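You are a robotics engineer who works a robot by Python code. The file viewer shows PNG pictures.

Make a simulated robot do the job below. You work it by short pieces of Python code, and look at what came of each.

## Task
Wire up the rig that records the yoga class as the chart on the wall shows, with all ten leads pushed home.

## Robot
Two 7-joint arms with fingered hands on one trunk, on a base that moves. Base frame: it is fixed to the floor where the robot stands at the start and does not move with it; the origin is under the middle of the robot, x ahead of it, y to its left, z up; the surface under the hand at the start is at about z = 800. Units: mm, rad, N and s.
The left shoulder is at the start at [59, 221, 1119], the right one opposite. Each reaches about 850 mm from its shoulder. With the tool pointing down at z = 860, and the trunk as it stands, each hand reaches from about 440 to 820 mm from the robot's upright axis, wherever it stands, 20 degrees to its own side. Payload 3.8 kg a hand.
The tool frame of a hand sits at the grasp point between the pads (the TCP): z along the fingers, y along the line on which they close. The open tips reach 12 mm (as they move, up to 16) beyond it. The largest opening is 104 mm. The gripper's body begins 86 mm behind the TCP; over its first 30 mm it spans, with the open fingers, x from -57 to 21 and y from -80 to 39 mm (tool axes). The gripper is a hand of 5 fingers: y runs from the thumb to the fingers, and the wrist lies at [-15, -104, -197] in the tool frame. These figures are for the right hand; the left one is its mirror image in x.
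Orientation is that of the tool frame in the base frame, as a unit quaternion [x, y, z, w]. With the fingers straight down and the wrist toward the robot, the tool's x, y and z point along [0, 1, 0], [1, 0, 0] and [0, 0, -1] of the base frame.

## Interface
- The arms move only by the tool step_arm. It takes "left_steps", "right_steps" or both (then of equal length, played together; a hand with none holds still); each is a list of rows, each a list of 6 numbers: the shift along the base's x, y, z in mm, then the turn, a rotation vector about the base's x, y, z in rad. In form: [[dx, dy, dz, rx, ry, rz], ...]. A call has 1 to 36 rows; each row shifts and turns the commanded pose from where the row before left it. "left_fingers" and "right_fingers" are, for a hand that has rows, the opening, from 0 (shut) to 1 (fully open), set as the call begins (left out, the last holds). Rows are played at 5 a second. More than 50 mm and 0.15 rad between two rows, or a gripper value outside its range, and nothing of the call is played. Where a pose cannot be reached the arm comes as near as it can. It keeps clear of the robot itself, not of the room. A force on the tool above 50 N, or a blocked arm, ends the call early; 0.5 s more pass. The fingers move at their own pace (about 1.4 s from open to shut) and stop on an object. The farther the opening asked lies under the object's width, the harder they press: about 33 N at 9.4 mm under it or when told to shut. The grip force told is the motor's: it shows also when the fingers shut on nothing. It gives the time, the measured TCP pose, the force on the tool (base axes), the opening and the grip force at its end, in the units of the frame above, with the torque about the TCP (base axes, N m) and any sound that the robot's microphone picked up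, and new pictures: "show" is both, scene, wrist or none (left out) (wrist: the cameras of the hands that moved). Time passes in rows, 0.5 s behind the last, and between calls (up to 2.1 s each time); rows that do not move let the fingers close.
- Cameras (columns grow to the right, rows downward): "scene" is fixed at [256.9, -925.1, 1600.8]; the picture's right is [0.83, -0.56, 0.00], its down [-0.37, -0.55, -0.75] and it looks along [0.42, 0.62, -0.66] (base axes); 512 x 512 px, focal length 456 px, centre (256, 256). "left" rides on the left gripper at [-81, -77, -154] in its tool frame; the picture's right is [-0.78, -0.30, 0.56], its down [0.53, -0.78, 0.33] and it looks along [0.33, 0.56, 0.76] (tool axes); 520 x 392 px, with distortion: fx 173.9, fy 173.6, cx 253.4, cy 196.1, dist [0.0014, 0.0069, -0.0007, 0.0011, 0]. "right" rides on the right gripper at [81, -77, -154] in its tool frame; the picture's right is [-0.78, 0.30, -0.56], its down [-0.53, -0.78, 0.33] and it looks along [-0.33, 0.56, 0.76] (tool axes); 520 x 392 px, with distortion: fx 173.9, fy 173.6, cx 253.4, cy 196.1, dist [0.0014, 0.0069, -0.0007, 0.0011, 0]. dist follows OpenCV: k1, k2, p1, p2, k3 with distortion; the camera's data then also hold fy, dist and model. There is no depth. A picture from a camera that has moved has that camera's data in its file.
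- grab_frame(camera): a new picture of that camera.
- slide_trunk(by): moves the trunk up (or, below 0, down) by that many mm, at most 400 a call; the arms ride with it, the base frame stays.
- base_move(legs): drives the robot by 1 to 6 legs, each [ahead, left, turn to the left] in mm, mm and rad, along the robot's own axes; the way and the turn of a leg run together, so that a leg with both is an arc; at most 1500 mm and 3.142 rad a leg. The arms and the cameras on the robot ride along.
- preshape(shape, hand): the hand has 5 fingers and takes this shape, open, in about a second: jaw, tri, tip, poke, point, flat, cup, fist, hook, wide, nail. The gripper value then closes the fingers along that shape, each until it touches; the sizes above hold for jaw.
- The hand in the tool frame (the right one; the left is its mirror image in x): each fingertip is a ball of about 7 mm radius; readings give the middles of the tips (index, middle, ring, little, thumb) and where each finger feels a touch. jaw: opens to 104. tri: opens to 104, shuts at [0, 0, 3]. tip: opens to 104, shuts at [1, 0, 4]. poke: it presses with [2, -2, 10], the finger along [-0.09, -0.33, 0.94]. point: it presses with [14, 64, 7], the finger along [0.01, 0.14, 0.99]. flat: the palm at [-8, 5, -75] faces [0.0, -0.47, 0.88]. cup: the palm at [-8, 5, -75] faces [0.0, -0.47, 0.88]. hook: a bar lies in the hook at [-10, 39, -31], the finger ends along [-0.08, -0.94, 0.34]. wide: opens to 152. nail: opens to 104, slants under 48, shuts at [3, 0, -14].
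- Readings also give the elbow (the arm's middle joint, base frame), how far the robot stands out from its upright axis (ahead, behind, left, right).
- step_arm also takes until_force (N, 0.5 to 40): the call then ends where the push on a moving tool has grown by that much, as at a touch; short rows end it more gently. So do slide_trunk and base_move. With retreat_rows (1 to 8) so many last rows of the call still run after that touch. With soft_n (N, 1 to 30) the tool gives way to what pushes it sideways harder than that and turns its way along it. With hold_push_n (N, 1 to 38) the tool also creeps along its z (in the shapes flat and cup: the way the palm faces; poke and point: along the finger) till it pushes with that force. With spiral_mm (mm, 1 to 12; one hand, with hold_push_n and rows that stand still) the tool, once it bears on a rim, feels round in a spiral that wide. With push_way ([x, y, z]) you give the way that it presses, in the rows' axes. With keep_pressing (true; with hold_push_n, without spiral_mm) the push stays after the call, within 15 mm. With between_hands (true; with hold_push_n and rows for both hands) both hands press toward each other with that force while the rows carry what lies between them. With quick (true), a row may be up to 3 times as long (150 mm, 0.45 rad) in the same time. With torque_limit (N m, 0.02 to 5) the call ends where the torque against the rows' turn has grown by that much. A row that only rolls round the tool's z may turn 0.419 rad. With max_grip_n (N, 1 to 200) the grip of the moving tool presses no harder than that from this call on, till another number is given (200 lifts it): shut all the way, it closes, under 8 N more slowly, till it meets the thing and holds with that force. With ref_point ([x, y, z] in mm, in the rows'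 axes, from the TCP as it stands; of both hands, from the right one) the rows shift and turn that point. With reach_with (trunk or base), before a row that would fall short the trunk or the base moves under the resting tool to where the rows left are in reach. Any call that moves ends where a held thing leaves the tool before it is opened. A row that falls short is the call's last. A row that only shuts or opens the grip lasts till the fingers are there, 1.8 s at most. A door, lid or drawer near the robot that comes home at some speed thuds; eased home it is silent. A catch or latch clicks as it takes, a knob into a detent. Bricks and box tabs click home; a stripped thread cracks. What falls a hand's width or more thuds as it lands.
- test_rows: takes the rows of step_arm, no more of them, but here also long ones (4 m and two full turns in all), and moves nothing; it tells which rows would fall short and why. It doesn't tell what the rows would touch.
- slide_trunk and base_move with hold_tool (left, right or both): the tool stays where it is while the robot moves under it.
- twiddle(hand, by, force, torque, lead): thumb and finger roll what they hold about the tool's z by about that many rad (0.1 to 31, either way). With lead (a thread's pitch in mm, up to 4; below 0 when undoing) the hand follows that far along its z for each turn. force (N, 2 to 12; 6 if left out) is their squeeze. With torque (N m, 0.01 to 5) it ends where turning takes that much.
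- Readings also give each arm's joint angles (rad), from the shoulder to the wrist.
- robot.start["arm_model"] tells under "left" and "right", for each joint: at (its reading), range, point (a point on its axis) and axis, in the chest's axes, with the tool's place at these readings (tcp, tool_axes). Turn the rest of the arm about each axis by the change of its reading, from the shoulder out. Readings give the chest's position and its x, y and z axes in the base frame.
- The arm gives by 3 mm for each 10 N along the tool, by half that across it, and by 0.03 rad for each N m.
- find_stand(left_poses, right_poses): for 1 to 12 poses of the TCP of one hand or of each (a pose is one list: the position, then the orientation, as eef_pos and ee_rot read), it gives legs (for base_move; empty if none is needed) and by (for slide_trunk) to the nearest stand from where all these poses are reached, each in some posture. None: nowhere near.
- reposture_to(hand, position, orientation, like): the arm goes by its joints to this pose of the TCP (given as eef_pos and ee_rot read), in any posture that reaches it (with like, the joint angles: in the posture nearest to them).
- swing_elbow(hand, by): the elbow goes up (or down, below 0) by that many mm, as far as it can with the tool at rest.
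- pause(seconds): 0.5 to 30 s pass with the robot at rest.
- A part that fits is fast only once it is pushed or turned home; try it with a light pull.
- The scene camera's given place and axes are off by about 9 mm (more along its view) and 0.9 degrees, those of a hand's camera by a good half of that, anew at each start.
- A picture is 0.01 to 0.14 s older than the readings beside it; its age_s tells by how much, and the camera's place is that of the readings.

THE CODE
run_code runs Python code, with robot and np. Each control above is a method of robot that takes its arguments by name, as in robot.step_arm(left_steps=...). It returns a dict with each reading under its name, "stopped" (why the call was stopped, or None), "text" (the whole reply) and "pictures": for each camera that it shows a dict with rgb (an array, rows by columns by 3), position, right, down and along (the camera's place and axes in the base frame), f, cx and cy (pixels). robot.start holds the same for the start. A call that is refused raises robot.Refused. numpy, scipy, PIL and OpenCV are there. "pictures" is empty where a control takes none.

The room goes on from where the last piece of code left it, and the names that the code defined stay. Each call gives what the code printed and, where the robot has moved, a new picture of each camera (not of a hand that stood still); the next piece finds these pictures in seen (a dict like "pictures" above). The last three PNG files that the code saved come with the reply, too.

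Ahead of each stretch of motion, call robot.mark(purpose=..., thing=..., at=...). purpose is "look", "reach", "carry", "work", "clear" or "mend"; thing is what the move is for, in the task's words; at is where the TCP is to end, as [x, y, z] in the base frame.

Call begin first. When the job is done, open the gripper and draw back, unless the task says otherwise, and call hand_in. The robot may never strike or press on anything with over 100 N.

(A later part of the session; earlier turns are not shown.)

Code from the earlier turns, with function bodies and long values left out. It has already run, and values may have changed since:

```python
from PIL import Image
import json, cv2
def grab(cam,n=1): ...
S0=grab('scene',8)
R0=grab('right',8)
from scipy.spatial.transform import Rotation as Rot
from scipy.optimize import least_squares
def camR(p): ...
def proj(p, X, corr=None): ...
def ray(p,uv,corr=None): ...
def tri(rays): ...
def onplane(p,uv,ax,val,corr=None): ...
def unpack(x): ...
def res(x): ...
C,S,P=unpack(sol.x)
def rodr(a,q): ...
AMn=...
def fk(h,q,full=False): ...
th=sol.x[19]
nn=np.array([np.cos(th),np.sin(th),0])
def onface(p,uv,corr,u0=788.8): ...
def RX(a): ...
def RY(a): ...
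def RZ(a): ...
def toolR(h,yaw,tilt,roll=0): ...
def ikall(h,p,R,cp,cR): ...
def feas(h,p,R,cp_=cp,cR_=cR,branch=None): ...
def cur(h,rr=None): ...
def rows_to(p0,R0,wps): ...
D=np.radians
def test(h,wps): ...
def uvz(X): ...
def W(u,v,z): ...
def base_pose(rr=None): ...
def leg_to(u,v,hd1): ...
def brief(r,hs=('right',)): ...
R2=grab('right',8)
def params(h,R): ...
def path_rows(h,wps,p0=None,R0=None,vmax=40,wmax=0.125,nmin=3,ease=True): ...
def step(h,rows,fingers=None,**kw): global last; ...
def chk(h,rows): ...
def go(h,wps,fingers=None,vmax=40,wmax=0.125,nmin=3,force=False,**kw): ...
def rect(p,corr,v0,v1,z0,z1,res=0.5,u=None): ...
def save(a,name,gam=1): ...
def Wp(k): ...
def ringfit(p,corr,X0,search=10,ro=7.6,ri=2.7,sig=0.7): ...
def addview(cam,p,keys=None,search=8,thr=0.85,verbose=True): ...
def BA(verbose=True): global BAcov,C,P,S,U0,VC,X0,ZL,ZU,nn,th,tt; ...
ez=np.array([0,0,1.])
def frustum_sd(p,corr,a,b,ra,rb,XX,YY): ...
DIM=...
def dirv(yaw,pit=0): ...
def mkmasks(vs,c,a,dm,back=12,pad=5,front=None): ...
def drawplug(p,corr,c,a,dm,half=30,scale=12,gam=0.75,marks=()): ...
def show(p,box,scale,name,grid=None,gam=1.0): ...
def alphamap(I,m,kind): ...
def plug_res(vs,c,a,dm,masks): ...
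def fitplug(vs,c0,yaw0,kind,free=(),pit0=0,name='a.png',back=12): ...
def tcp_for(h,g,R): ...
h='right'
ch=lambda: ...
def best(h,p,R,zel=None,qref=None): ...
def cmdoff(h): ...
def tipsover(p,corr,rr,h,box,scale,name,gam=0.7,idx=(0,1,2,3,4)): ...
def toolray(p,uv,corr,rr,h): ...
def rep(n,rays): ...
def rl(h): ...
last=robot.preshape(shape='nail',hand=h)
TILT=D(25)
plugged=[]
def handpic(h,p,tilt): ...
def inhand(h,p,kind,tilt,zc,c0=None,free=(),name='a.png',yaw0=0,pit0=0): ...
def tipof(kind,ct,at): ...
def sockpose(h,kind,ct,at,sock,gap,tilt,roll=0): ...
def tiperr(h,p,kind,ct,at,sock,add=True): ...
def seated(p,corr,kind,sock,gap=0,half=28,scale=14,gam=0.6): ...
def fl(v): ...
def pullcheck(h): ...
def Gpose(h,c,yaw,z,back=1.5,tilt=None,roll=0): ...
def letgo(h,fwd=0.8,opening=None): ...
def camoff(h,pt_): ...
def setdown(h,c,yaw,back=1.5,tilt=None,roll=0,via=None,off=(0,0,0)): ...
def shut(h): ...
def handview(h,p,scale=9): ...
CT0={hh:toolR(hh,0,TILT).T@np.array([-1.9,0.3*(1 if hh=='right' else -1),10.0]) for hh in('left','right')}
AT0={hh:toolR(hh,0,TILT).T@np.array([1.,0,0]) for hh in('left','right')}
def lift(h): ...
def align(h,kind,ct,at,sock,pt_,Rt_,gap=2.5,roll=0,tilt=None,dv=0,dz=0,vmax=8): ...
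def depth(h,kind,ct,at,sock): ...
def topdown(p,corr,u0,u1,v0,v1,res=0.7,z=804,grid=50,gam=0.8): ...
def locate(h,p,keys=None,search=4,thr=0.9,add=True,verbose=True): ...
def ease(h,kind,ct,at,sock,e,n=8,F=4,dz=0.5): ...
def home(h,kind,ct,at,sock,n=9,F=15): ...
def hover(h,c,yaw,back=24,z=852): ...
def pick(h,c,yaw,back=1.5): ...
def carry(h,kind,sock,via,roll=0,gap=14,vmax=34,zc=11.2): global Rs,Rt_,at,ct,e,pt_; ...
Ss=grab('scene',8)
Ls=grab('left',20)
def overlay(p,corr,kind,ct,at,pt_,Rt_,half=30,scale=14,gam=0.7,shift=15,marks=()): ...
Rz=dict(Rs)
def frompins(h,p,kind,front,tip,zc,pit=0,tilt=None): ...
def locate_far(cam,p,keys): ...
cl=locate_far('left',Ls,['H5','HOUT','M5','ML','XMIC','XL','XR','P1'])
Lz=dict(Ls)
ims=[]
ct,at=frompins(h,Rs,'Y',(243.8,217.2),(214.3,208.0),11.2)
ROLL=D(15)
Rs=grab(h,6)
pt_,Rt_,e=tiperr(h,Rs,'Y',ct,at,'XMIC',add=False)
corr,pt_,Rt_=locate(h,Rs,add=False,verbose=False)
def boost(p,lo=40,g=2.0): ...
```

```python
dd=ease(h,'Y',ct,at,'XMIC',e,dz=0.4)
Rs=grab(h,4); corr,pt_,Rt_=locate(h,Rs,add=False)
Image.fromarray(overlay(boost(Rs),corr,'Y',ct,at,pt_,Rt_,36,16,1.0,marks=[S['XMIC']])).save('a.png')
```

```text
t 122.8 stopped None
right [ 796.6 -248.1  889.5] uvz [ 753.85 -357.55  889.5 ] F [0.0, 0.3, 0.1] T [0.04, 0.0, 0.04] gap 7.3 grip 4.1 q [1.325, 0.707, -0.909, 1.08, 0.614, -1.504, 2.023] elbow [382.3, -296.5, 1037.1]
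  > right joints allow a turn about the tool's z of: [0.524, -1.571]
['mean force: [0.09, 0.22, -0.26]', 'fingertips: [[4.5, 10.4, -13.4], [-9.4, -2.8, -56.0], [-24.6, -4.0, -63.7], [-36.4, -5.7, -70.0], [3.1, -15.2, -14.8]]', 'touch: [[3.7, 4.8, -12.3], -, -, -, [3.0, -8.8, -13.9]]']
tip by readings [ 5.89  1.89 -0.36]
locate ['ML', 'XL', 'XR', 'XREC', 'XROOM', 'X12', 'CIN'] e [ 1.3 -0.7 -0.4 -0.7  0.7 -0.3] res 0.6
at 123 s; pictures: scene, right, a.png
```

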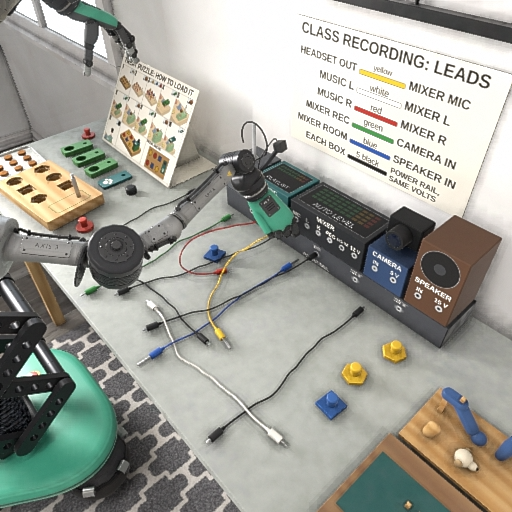

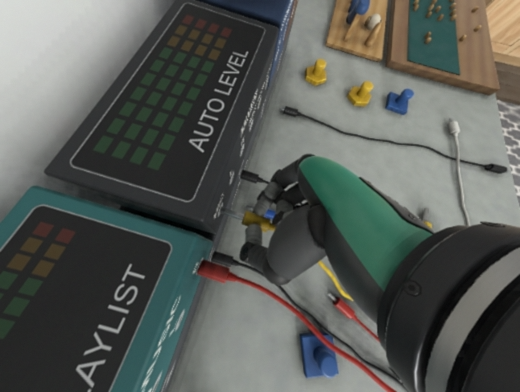

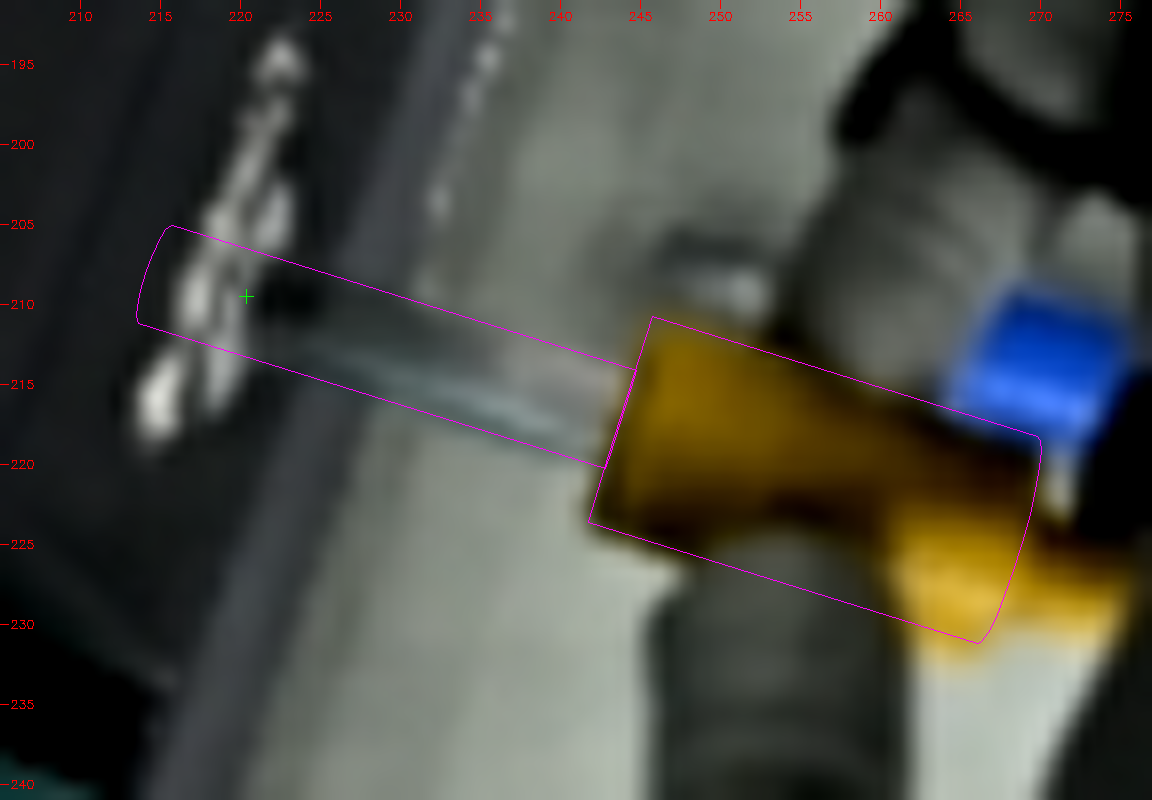

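```python
ok=home(h,'Y',ct,at,'XMIC',n=14,F=17)
if not ok and abs(last[h+'_force'][2])<5: ok=home(h,'Y',ct,at,'XMIC',n=8,F=18)
Rs=grab(h,3); show(Rs,(190,160,310,290),8,'a.png',10,0.6);
```

```text
t 126.1 stopped None
right [ 818.2 -246.6  889.4] uvz [ 775.44 -359.1   889.4 ] F [-8.5, -0.6, 1.0] T [0.02, -0.11, 0.0] gap 6.4 grip 20.3 q [1.391, 0.606, -0.92, 0.885, 0.585, -1.449, 1.967] elbow [399.3, -266.6, 1047.0]
  > right joints allow a turn about the tool's z of: [0.349, -1.396]
['mean force: [-6.69, -0.54, -0.27]', 'fingertips: [[3.8, 8.9, -13.4], [-9.3, -2.8, -58.7], [-24.9, -3.6, -65.2], [-36.4, -5.7, -70.0], [0.9, -12.5, -15.9]]', 'touch: [[3.4, 4.7, -11.5], -, -, -, [2.0, -8.2, -12.8]]']
tip by readings [27.55  0.12 -0.76]
t 127.9 stopped None
right [ 824.9 -245.8  890.7] uvz [ 782.19 -359.24  890.7 ] F [-17.3, 0.7, -0.6] T [0.02, -0.23, -0.01] gap 6.8 grip 19.4 q [1.415, 0.569, -0.923, 0.813, 0.576, -1.426, 1.946] elbow [404.3, -254.8, 1053.0]
  > right joints allow a turn about the tool's z of: [0.175, -1.396]
  > heard: snap
['mean force: [-11.26, -0.04, 0.06]', 'fingertips: [[3.0, 9.1, -14.2], [-9.3, -2.8, -58.7], [-24.9, -3.6, -65.2], [-36.4, -5.7, -70.0], [0.9, -12.5, -15.9]]', 'touch: [[3.2, 4.0, -12.1], -, -, -, [3.1, -8.6, -11.7]]']
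tip by readings [34.3  -0.03  0.54]
at 128 s; pictures: scene, right, a.png
```

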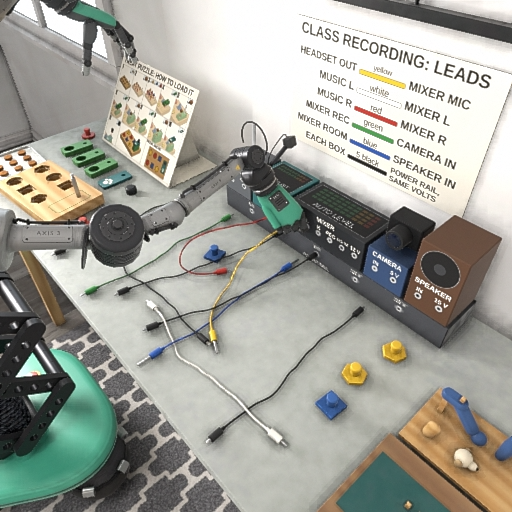

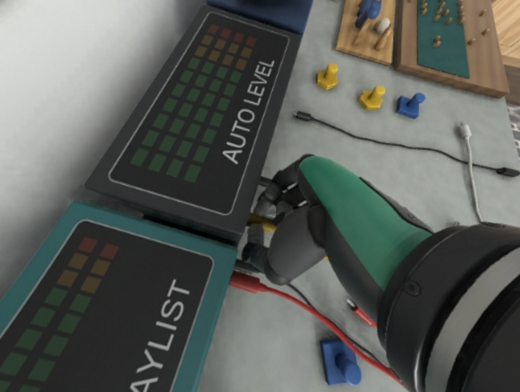

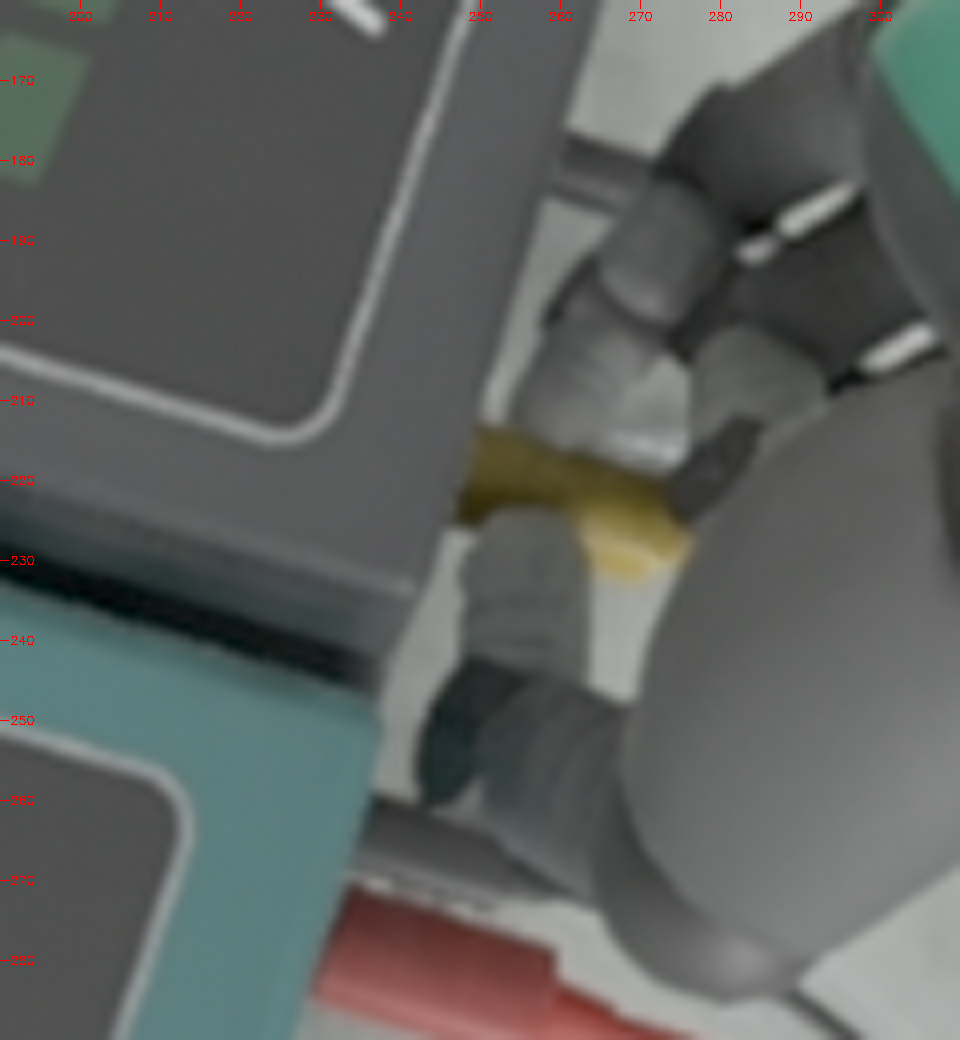

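```python
pullcheck(h); plugged.append('XMIC'); letgo(h)
Sw=grab('scene',4); Lw=grab('left',10)
Image.fromarray(topdown(Sw,C['scene'],280,800,60,-800,0.56)).save('c.png')
for z in (0,):
    print('leg',[uvz(onplane(R0,uv,2,z,C['right'])) for uv in [(268,287),(285,292),(300,293)]], uvz(onplane(S0,(60,324),2,0,C['scene'])))
show(R0,(200,250,380,392),8,'a.png',20,0.6); show(R2,(200,280,420,392),7,'b.png',20,0.6);
```

```text
t 129.3 stopped None
right [ 822.2 -245.3  888.3] uvz [ 779.59 -358.37  888.3 ] F [4.8, -0.5, -1.2] T [-0.01, 0.04, 0.11] gap 6.5 grip 20.5 q [1.393, 0.6, -0.913, 0.88, 0.581, -1.447, 1.958] elbow [399.8, -264.7, 1047.9]
  > right joints allow a turn about the tool's z of: [0.349, -1.396]
moved back 2.6 mean F [0.41, -0.68, -0.58]
t 131.0 stopped None
right [ 820.2 -245.4  889.8] uvz [ 777.59 -358.19  889.8 ] F [0.1, -0.5, -0.3] T [0.0, 0.01, -0.01] gap 25.7 grip 0.1 q [1.389, 0.602, -0.911, 0.881, 0.578, -1.449, 1.963] elbow [398.7, -265.1, 1045.6]
  > right joints allow a turn about the tool's z of: [0.349, -1.396]
leg [array([  338.78, -1511.71,     0.  ]), array([  333.51, -1717.54,     0.  ]), array([  357.93, -1916.06,     0.  ])] [336.55 602.18   0.  ]
at 131 s; pictures: scene, right, c.png, a.png, b.png
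```

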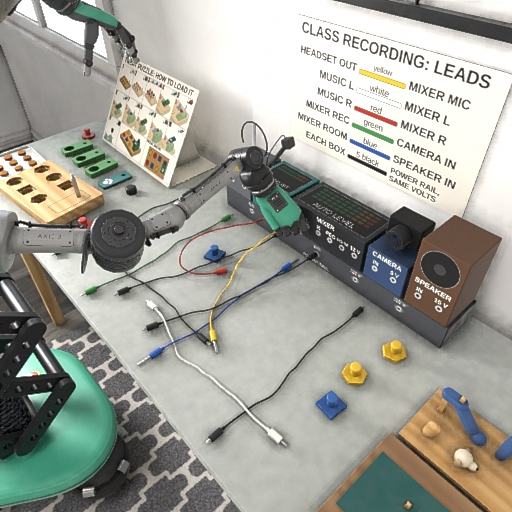

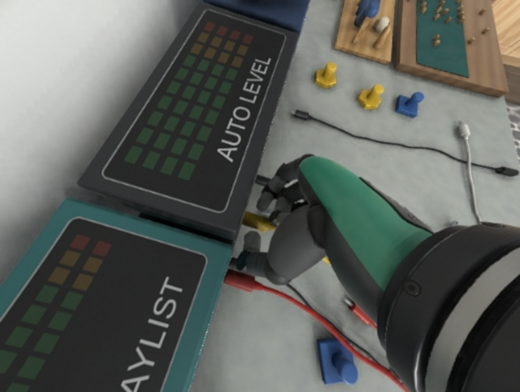

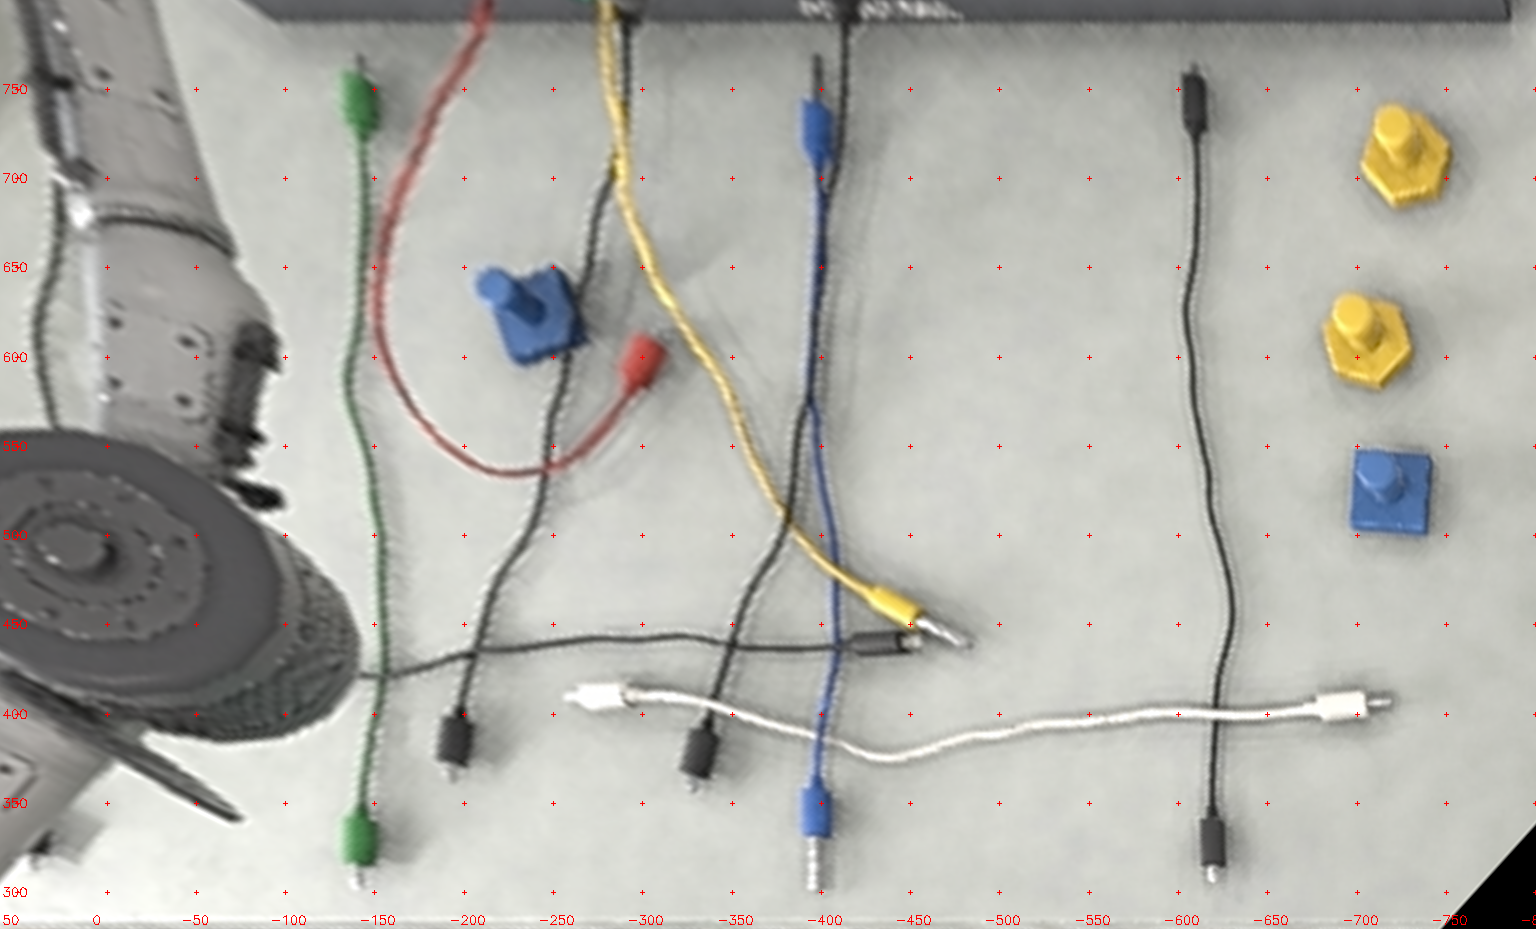

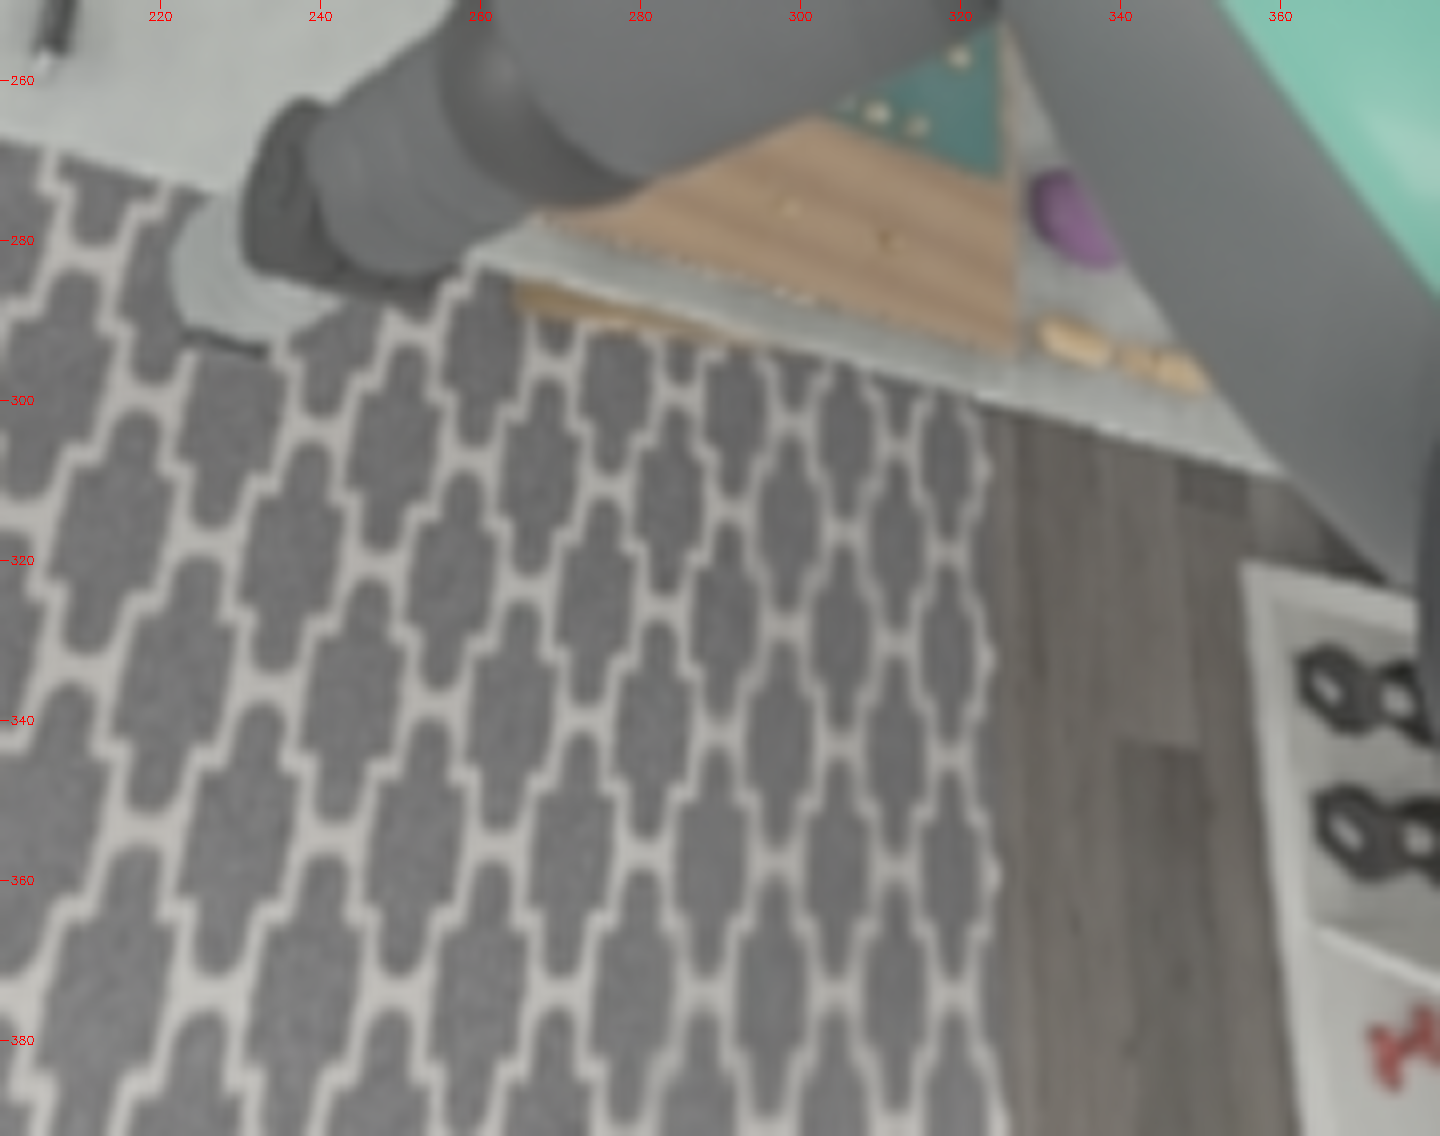

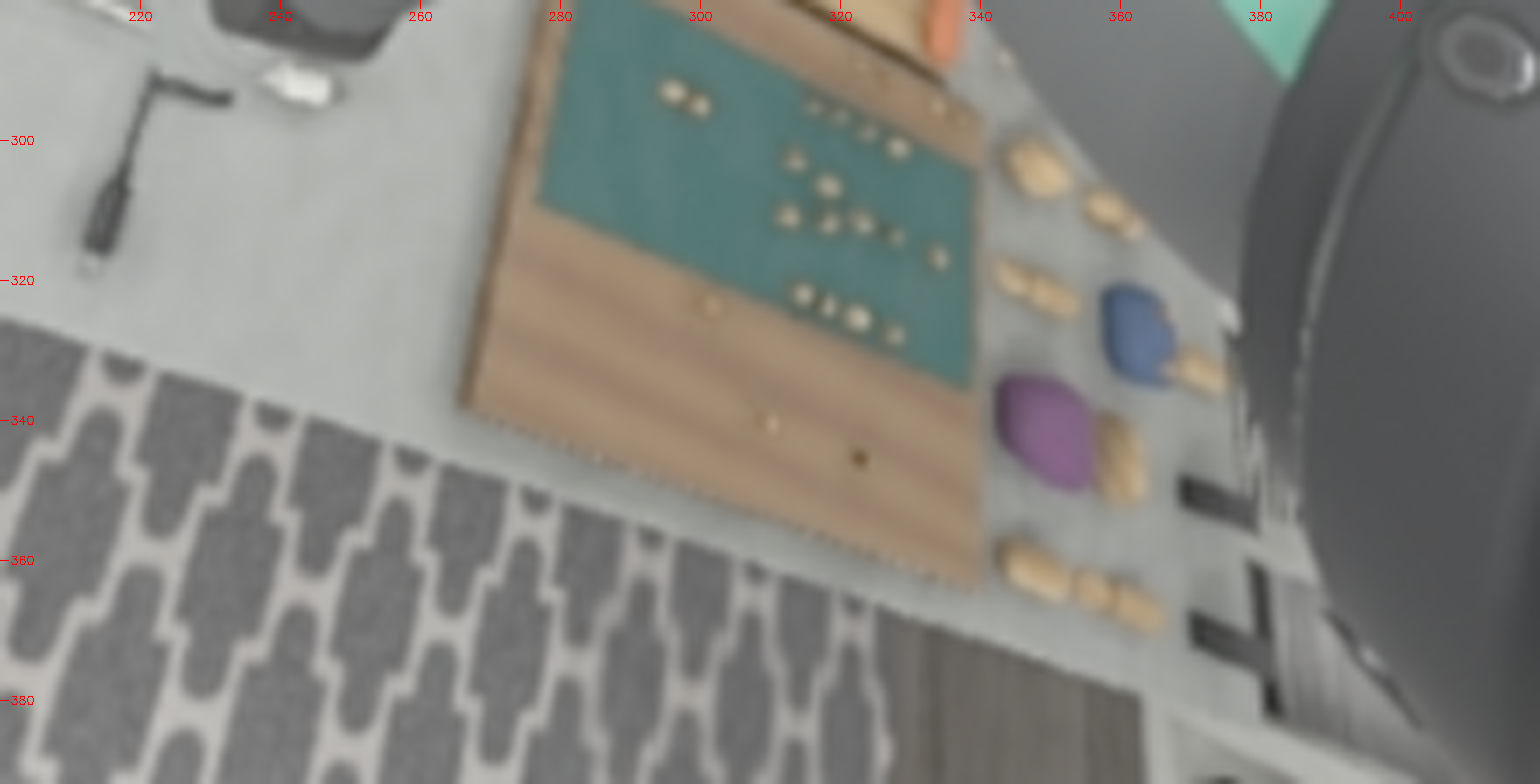

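```python
import inspect, types
names=[k for k,v in globals().items() if isinstance(v,types.FunctionType)]
Sx=grab('scene',8)
Image.fromarray(np.clip(Sx['rgb'],0,255).astype(np.uint8)).resize((1024,1024),Image.LANCZOS).save('a.png')
Image.fromarray(topdown(Sx,C['scene'],280,820,130,-800,res=0.7)).save('b.png')
```

```text
at 131 s; pictures: a.png, b.png
```

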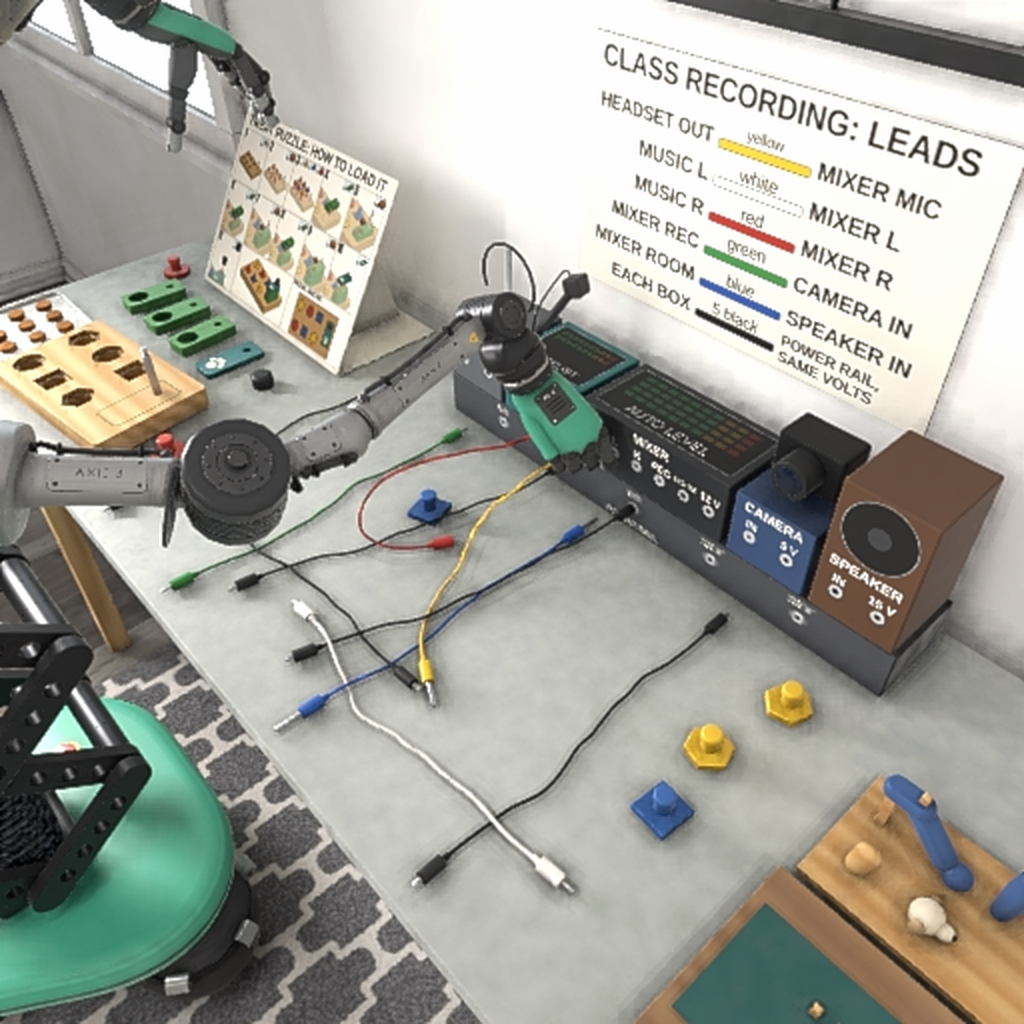

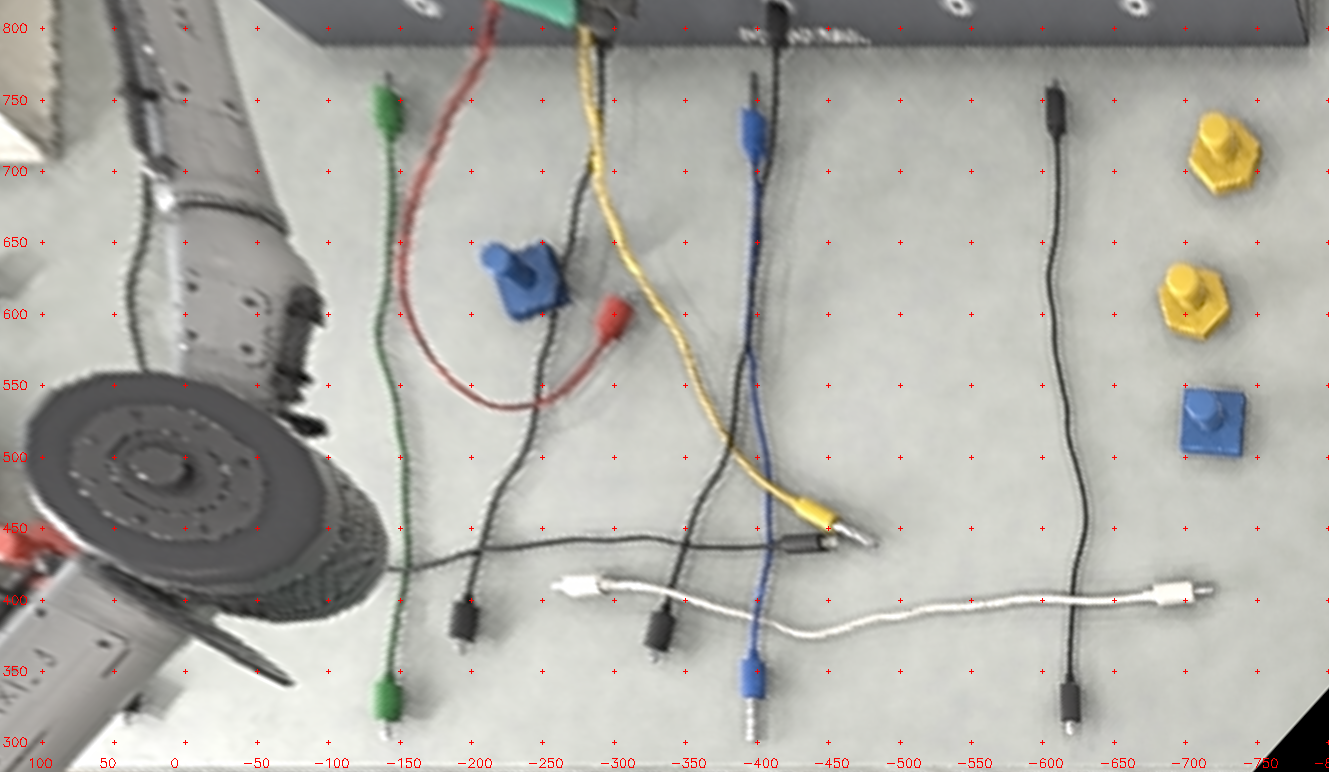

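```python
Sx=grab('scene',16)
Image.fromarray(topdown(Sx,C['scene'],290,600,-120,-520,res=0.33,gam=0.9)).save('a.png')
Lx=grab('left',16)
Image.fromarray(np.clip(Lx['rgb'],0,255).astype(np.uint8)).resize((1300,980),Image.LANCZOS).save('b.png')
Rx=grab('right',8)
Image.fromarray(np.clip(Rx['rgb'],0,255).astype(np.uint8)).resize((1300,980),Image.LANCZOS).save('c.png')
```

```text
at 131 s; pictures: a.png, b.png, c.png
```

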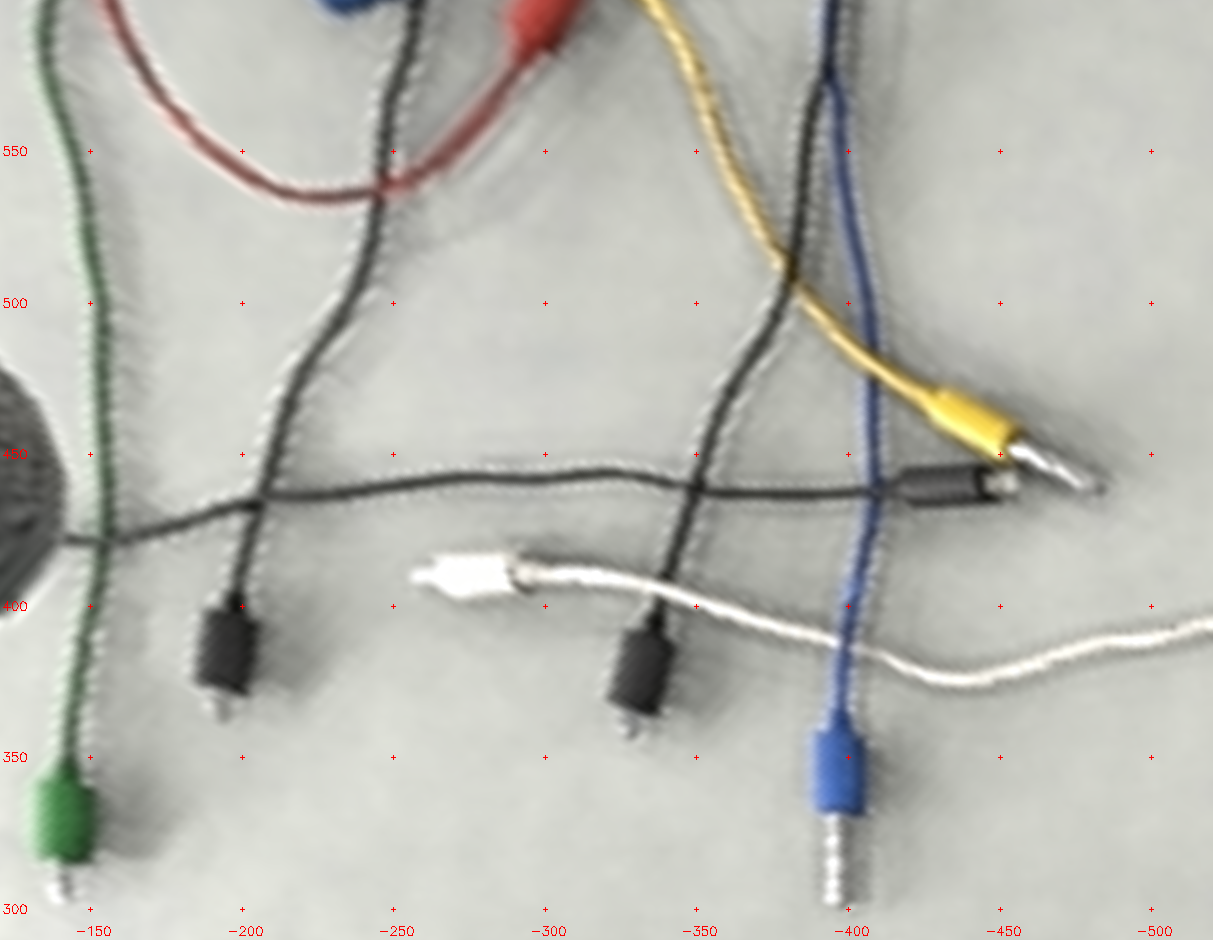

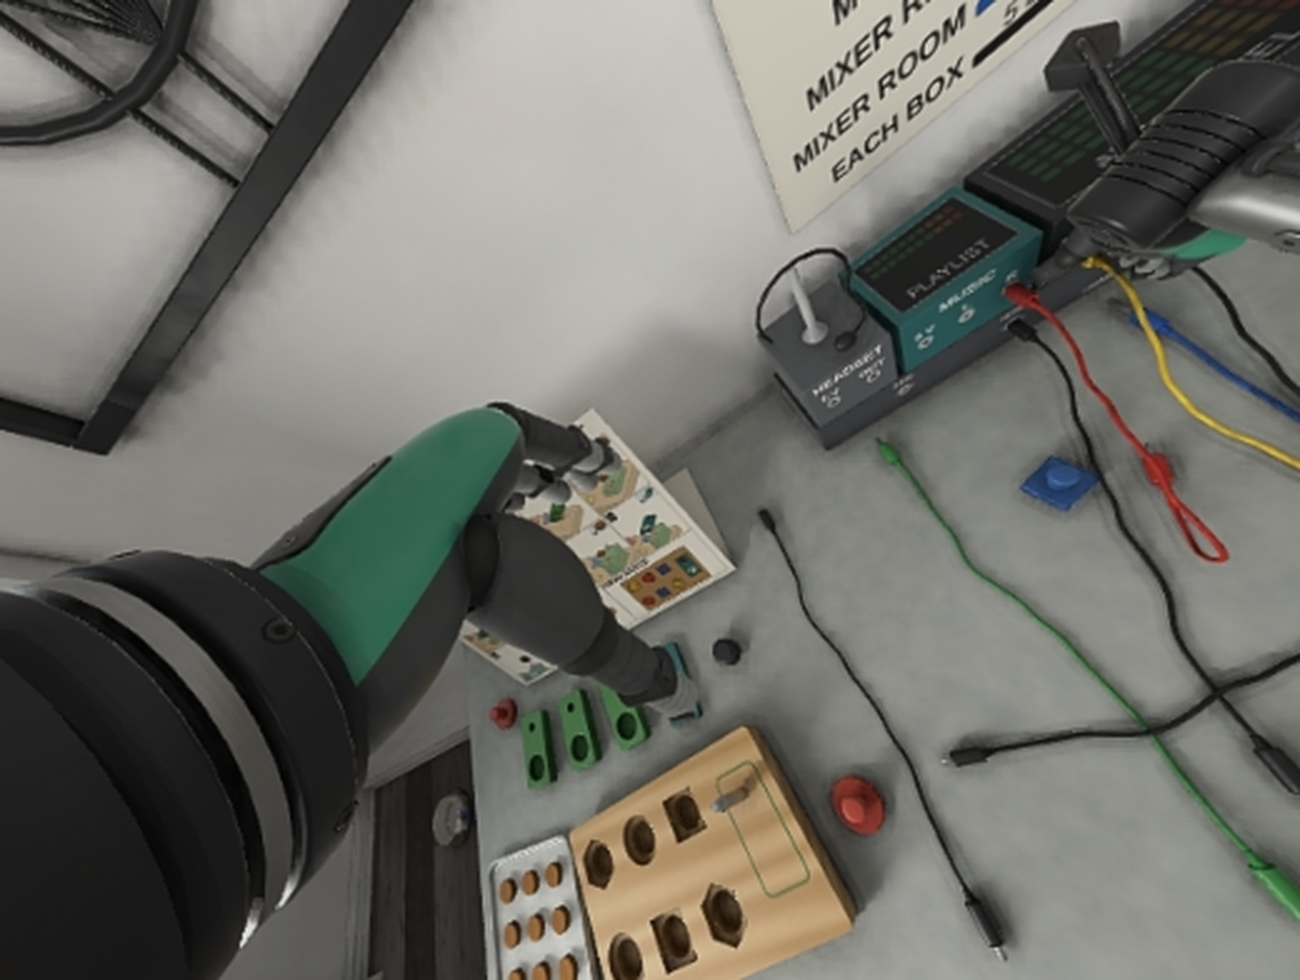

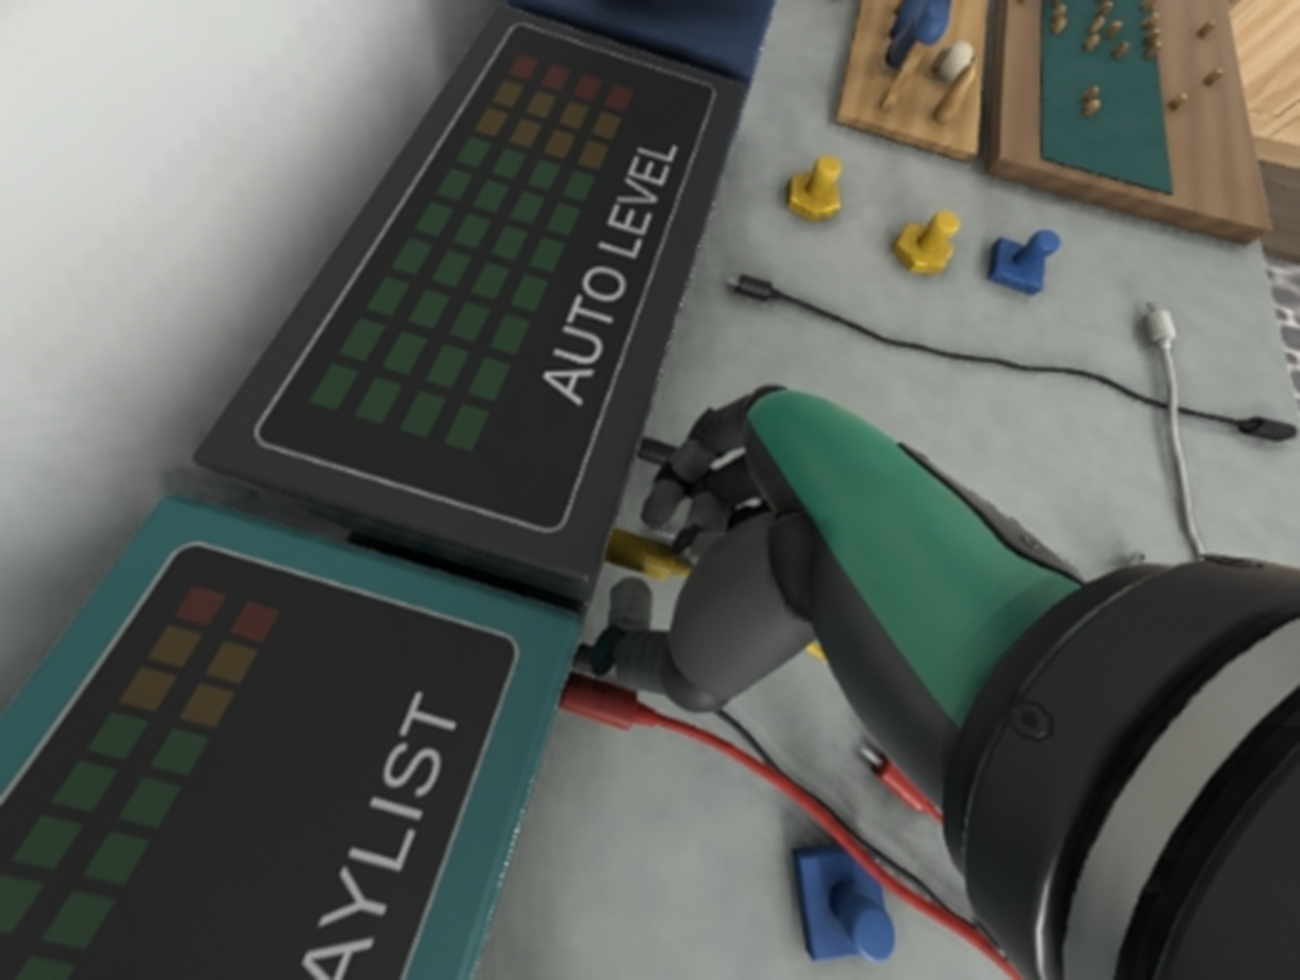

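```python
b0,hd0=base_pose(); print(uvz(np.r_[b0,0]),hd0,th)
def shifted(p,R,ub,vb,hd=None):
    hd=th if hd is None else hd
    b,h0=base_pose(); Rz=RZ(h0-hd)
    return np.r_[b,0]+Rz@(np.array(p)-W(ub,vb,0)),Rz@R
def reach(h,p,R,ub,vb,stand=True,hd=None):
    p2,R2=shifted(p,R,ub,vb,hd)
    Q,mar,El,sl=ikall(h,p2,R2,*ch())
    if Q is None: m=-9
    else:
        ok=(Q[:,1]<1.5)&(Q[:,1]>0.1)&(np.sign(Q[:,5])==(-1 if h=='right' else 1))
        m=np.where(ok,mar,-9).max()
    s=''
    if stand:
        r=robot.find_stand(**{h+'_poses':[fl(p2)+fl(Rot.from_matrix(R2).as_quat())]})
        s='ok' if (r.get('legs')==[] and not r.get('by')) else 'by%s'%r.get('by') if r.get('legs')==[] else 'NO'
    return '%4d %5.2f %-6s'%(sl,m,s)
def sp(h,kind,sock,roll,gap=None): return sockpose(h,kind,CT0[h],AT0[h],sock,-DIM[kind]['pl'] if gap is None else gap,TILT,D(roll))
def gp(h,u,v,yaw,z=808): return Gpose(h,W(u,v,z),th+D(yaw),z)
L='left';Rr_='right'
jobs=[('Wr',L,gp(L,404,-690,-90)),('XL',L,sp(L,'W','XL',18)),('Rr',L,gp(L,597,-299,-30)),('XR',L,sp(L,'R','XR',18)),('K4r',L,gp(L,440,-433,-90)),('P4',L,sp(L,'K','P4',-30)),('Gf',L,gp(L,740,-142,0)),('XREC',L,sp(L,'G','XREC',18)),('K1f',L,gp(L,746,26,0))]
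for nm,hh,(p,R) in jobs:
    print('%5s'%nm,' | '.join(reach(hh,p,R,55,vb) for vb in(-560,-600,-640,-680,-720)))
```

```text
[52.32 52.67  0.  ] 0.14227889050929626 0.14094623766086786
   Wr  272  0.20 ok     |  300  0.17 ok     |  325  0.08 ok     |  346 -0.03 ok     |  363 -0.09 ok    
   XL   12 -9.00 NO     |   24  0.35 NO     |   34  0.44 NO     |   41  0.46 NO     |   45  0.50 NO    
   Rr  241  0.30 ok     |  238  0.27 ok     |  232  0.25 ok     |  222  0.25 ok     |  208  0.27 ok    
   XR    0 -9.00 NO     |   13 -9.00 NO     |   25  0.37 NO     |   34  0.44 NO     |   41  0.47 NO    
  K4r  351  0.07 ok     |  347  0.09 ok     |  338  0.12 ok     |  324  0.17 ok     |  305  0.24 ok    
   P4    6 -9.00 NO     |   19 -9.00 NO     |   30  0.59 NO     |   39  0.70 NO     |   44  0.80 NO    
   Gf   61  0.59 by-100.0 |   53  0.60 NO     |   42  0.64 NO     |   29  0.67 NO     |   13  0.57 NO    
 XREC  -15 -9.00 NO     |    0 -9.00 NO     |   14 -9.00 NO     |   26  0.40 NO     |   35  0.44 NO    
  K1f    4  0.40 NO     |  -13 -9.00 NO     |  -33 -9.00 NO     |  -55 -9.00 NO     |  -79 -9.00 NO
at 131 s; pictures: scene
```

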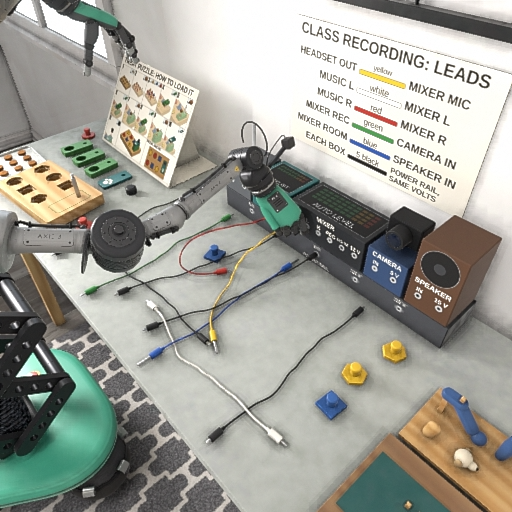

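```python
def trows(h,poses,ub,vb,hd=None):
    p0,R0=cur(h); rows=[]
    for p,R in poses:
        p2,R2=shifted(p,R,ub,vb,hd)
        rows.append(fl(p2-p0)+fl(Rot.from_matrix(R2@R0.T).as_rotvec())); p0,R0=p2,R2
    return robot.test_rows(**{h+'_steps':rows})['text'].split('\n')
J={nm:x for nm,hh,x in jobs}
mid=lambda u,v,z,y:(W(u,v,z),toolR('left',th+D(y),TILT))
for vb in(-620,-660,-700):
    print(vb)
    for seq in (['Wr','XL'],['Rr','XR'],['K4r','P4'],['Gf','XREC']):
        ps=[mid(520,vb+60,1000,-80),J[seq[0]],mid(600,-500,1000,-40),J[seq[1]]]
        print(seq,trows('left',ps,55,vb)[0][:330])
print(ikall('right',*cur('right'),*ch())[3])
print(AMn['left']['rng'])
```

```text
-620
['Wr', 'XL'] every row is in reach
['Rr', 'XR'] every row is in reach
['K4r', 'P4'] every row is in reach
['Gf', 'XREC'] every row is in reach
-660
['Wr', 'XL'] every row is in reach
['Rr', 'XR'] every row is in reach
['K4r', 'P4'] every row is in reach
['Gf', 'XREC'] every row is in reach
-700
['Wr', 'XL'] left hand would fall short: row 2 (row 2: joint 4, 5 at its end (1 is at the shoulder); short by 21.0 mm and 0.017 rad; another posture of the arm reaches the last pose; with reach_with the robot looks for a place from which the rows are in reach)
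['Rr', 'XR'] every row is in reach
['K4r', 'P4'] every row is in reach
['Gf', 'XREC'] every row is in reach
36.17252763661577
[[-1.15  2.97]
 [-0.4   2.57]
 [-2.57  2.57]
 [ 0.03  2.51]
 [-2.86  2.86]
 [-2.01  2.01]
 [-3.    3.  ]]
at 131 s; pictures: scene
```

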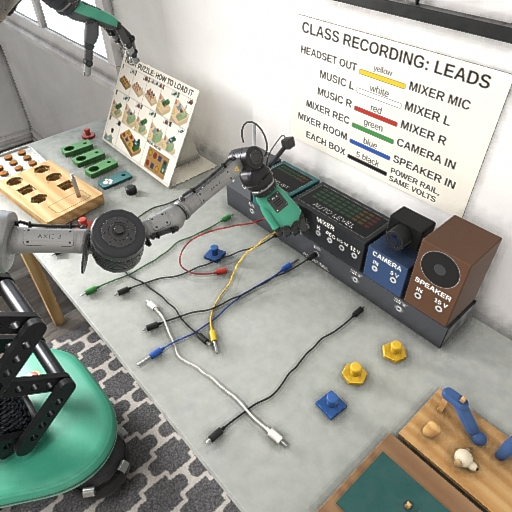

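```python
h='right'
p0,R0=cur(h)
pk=W(560,-365,1030); Rk=toolR(h,th+D(10),TILT,0)
robot.mark(purpose='clear',thing='yellow lead',at=fl(pk))
go(h,[(p0-nn*16+ez*16,R0),(p0-nn*55+ez*65,R0),(pk,Rk)],vmax=36)
Sx=grab('scene',6)
Image.fromarray(np.hstack([seated(Sx,C['scene'],'Y','XMIC',half=25,scale=14),seated(Sx,C['scene'],'R','MR',half=25,scale=14)])).save('a.png')
print(leg_to(55,-650,th))
```

```text
10 every row is in reach
t 133.6 stopped None
right [ 606.7 -283.3 1029.2] uvz [ 560.89 -365.72 1029.2 ] F [0.1, -0.6, 0.7] T [-0.01, 0.0, 0.01] gap 25.7 grip 0.1 q [1.157, 1.382, -0.698, 2.112, 0.846, -1.796, 2.023] elbow [250.2, -425.6, 1097.7]
  > right joints allow a turn about the tool's z of: [1.047, -1.396]
[2.178742211692537, -702.6743951676165, -0.0014316405288237188]
at 134 s; pictures: scene, right, a.png
```

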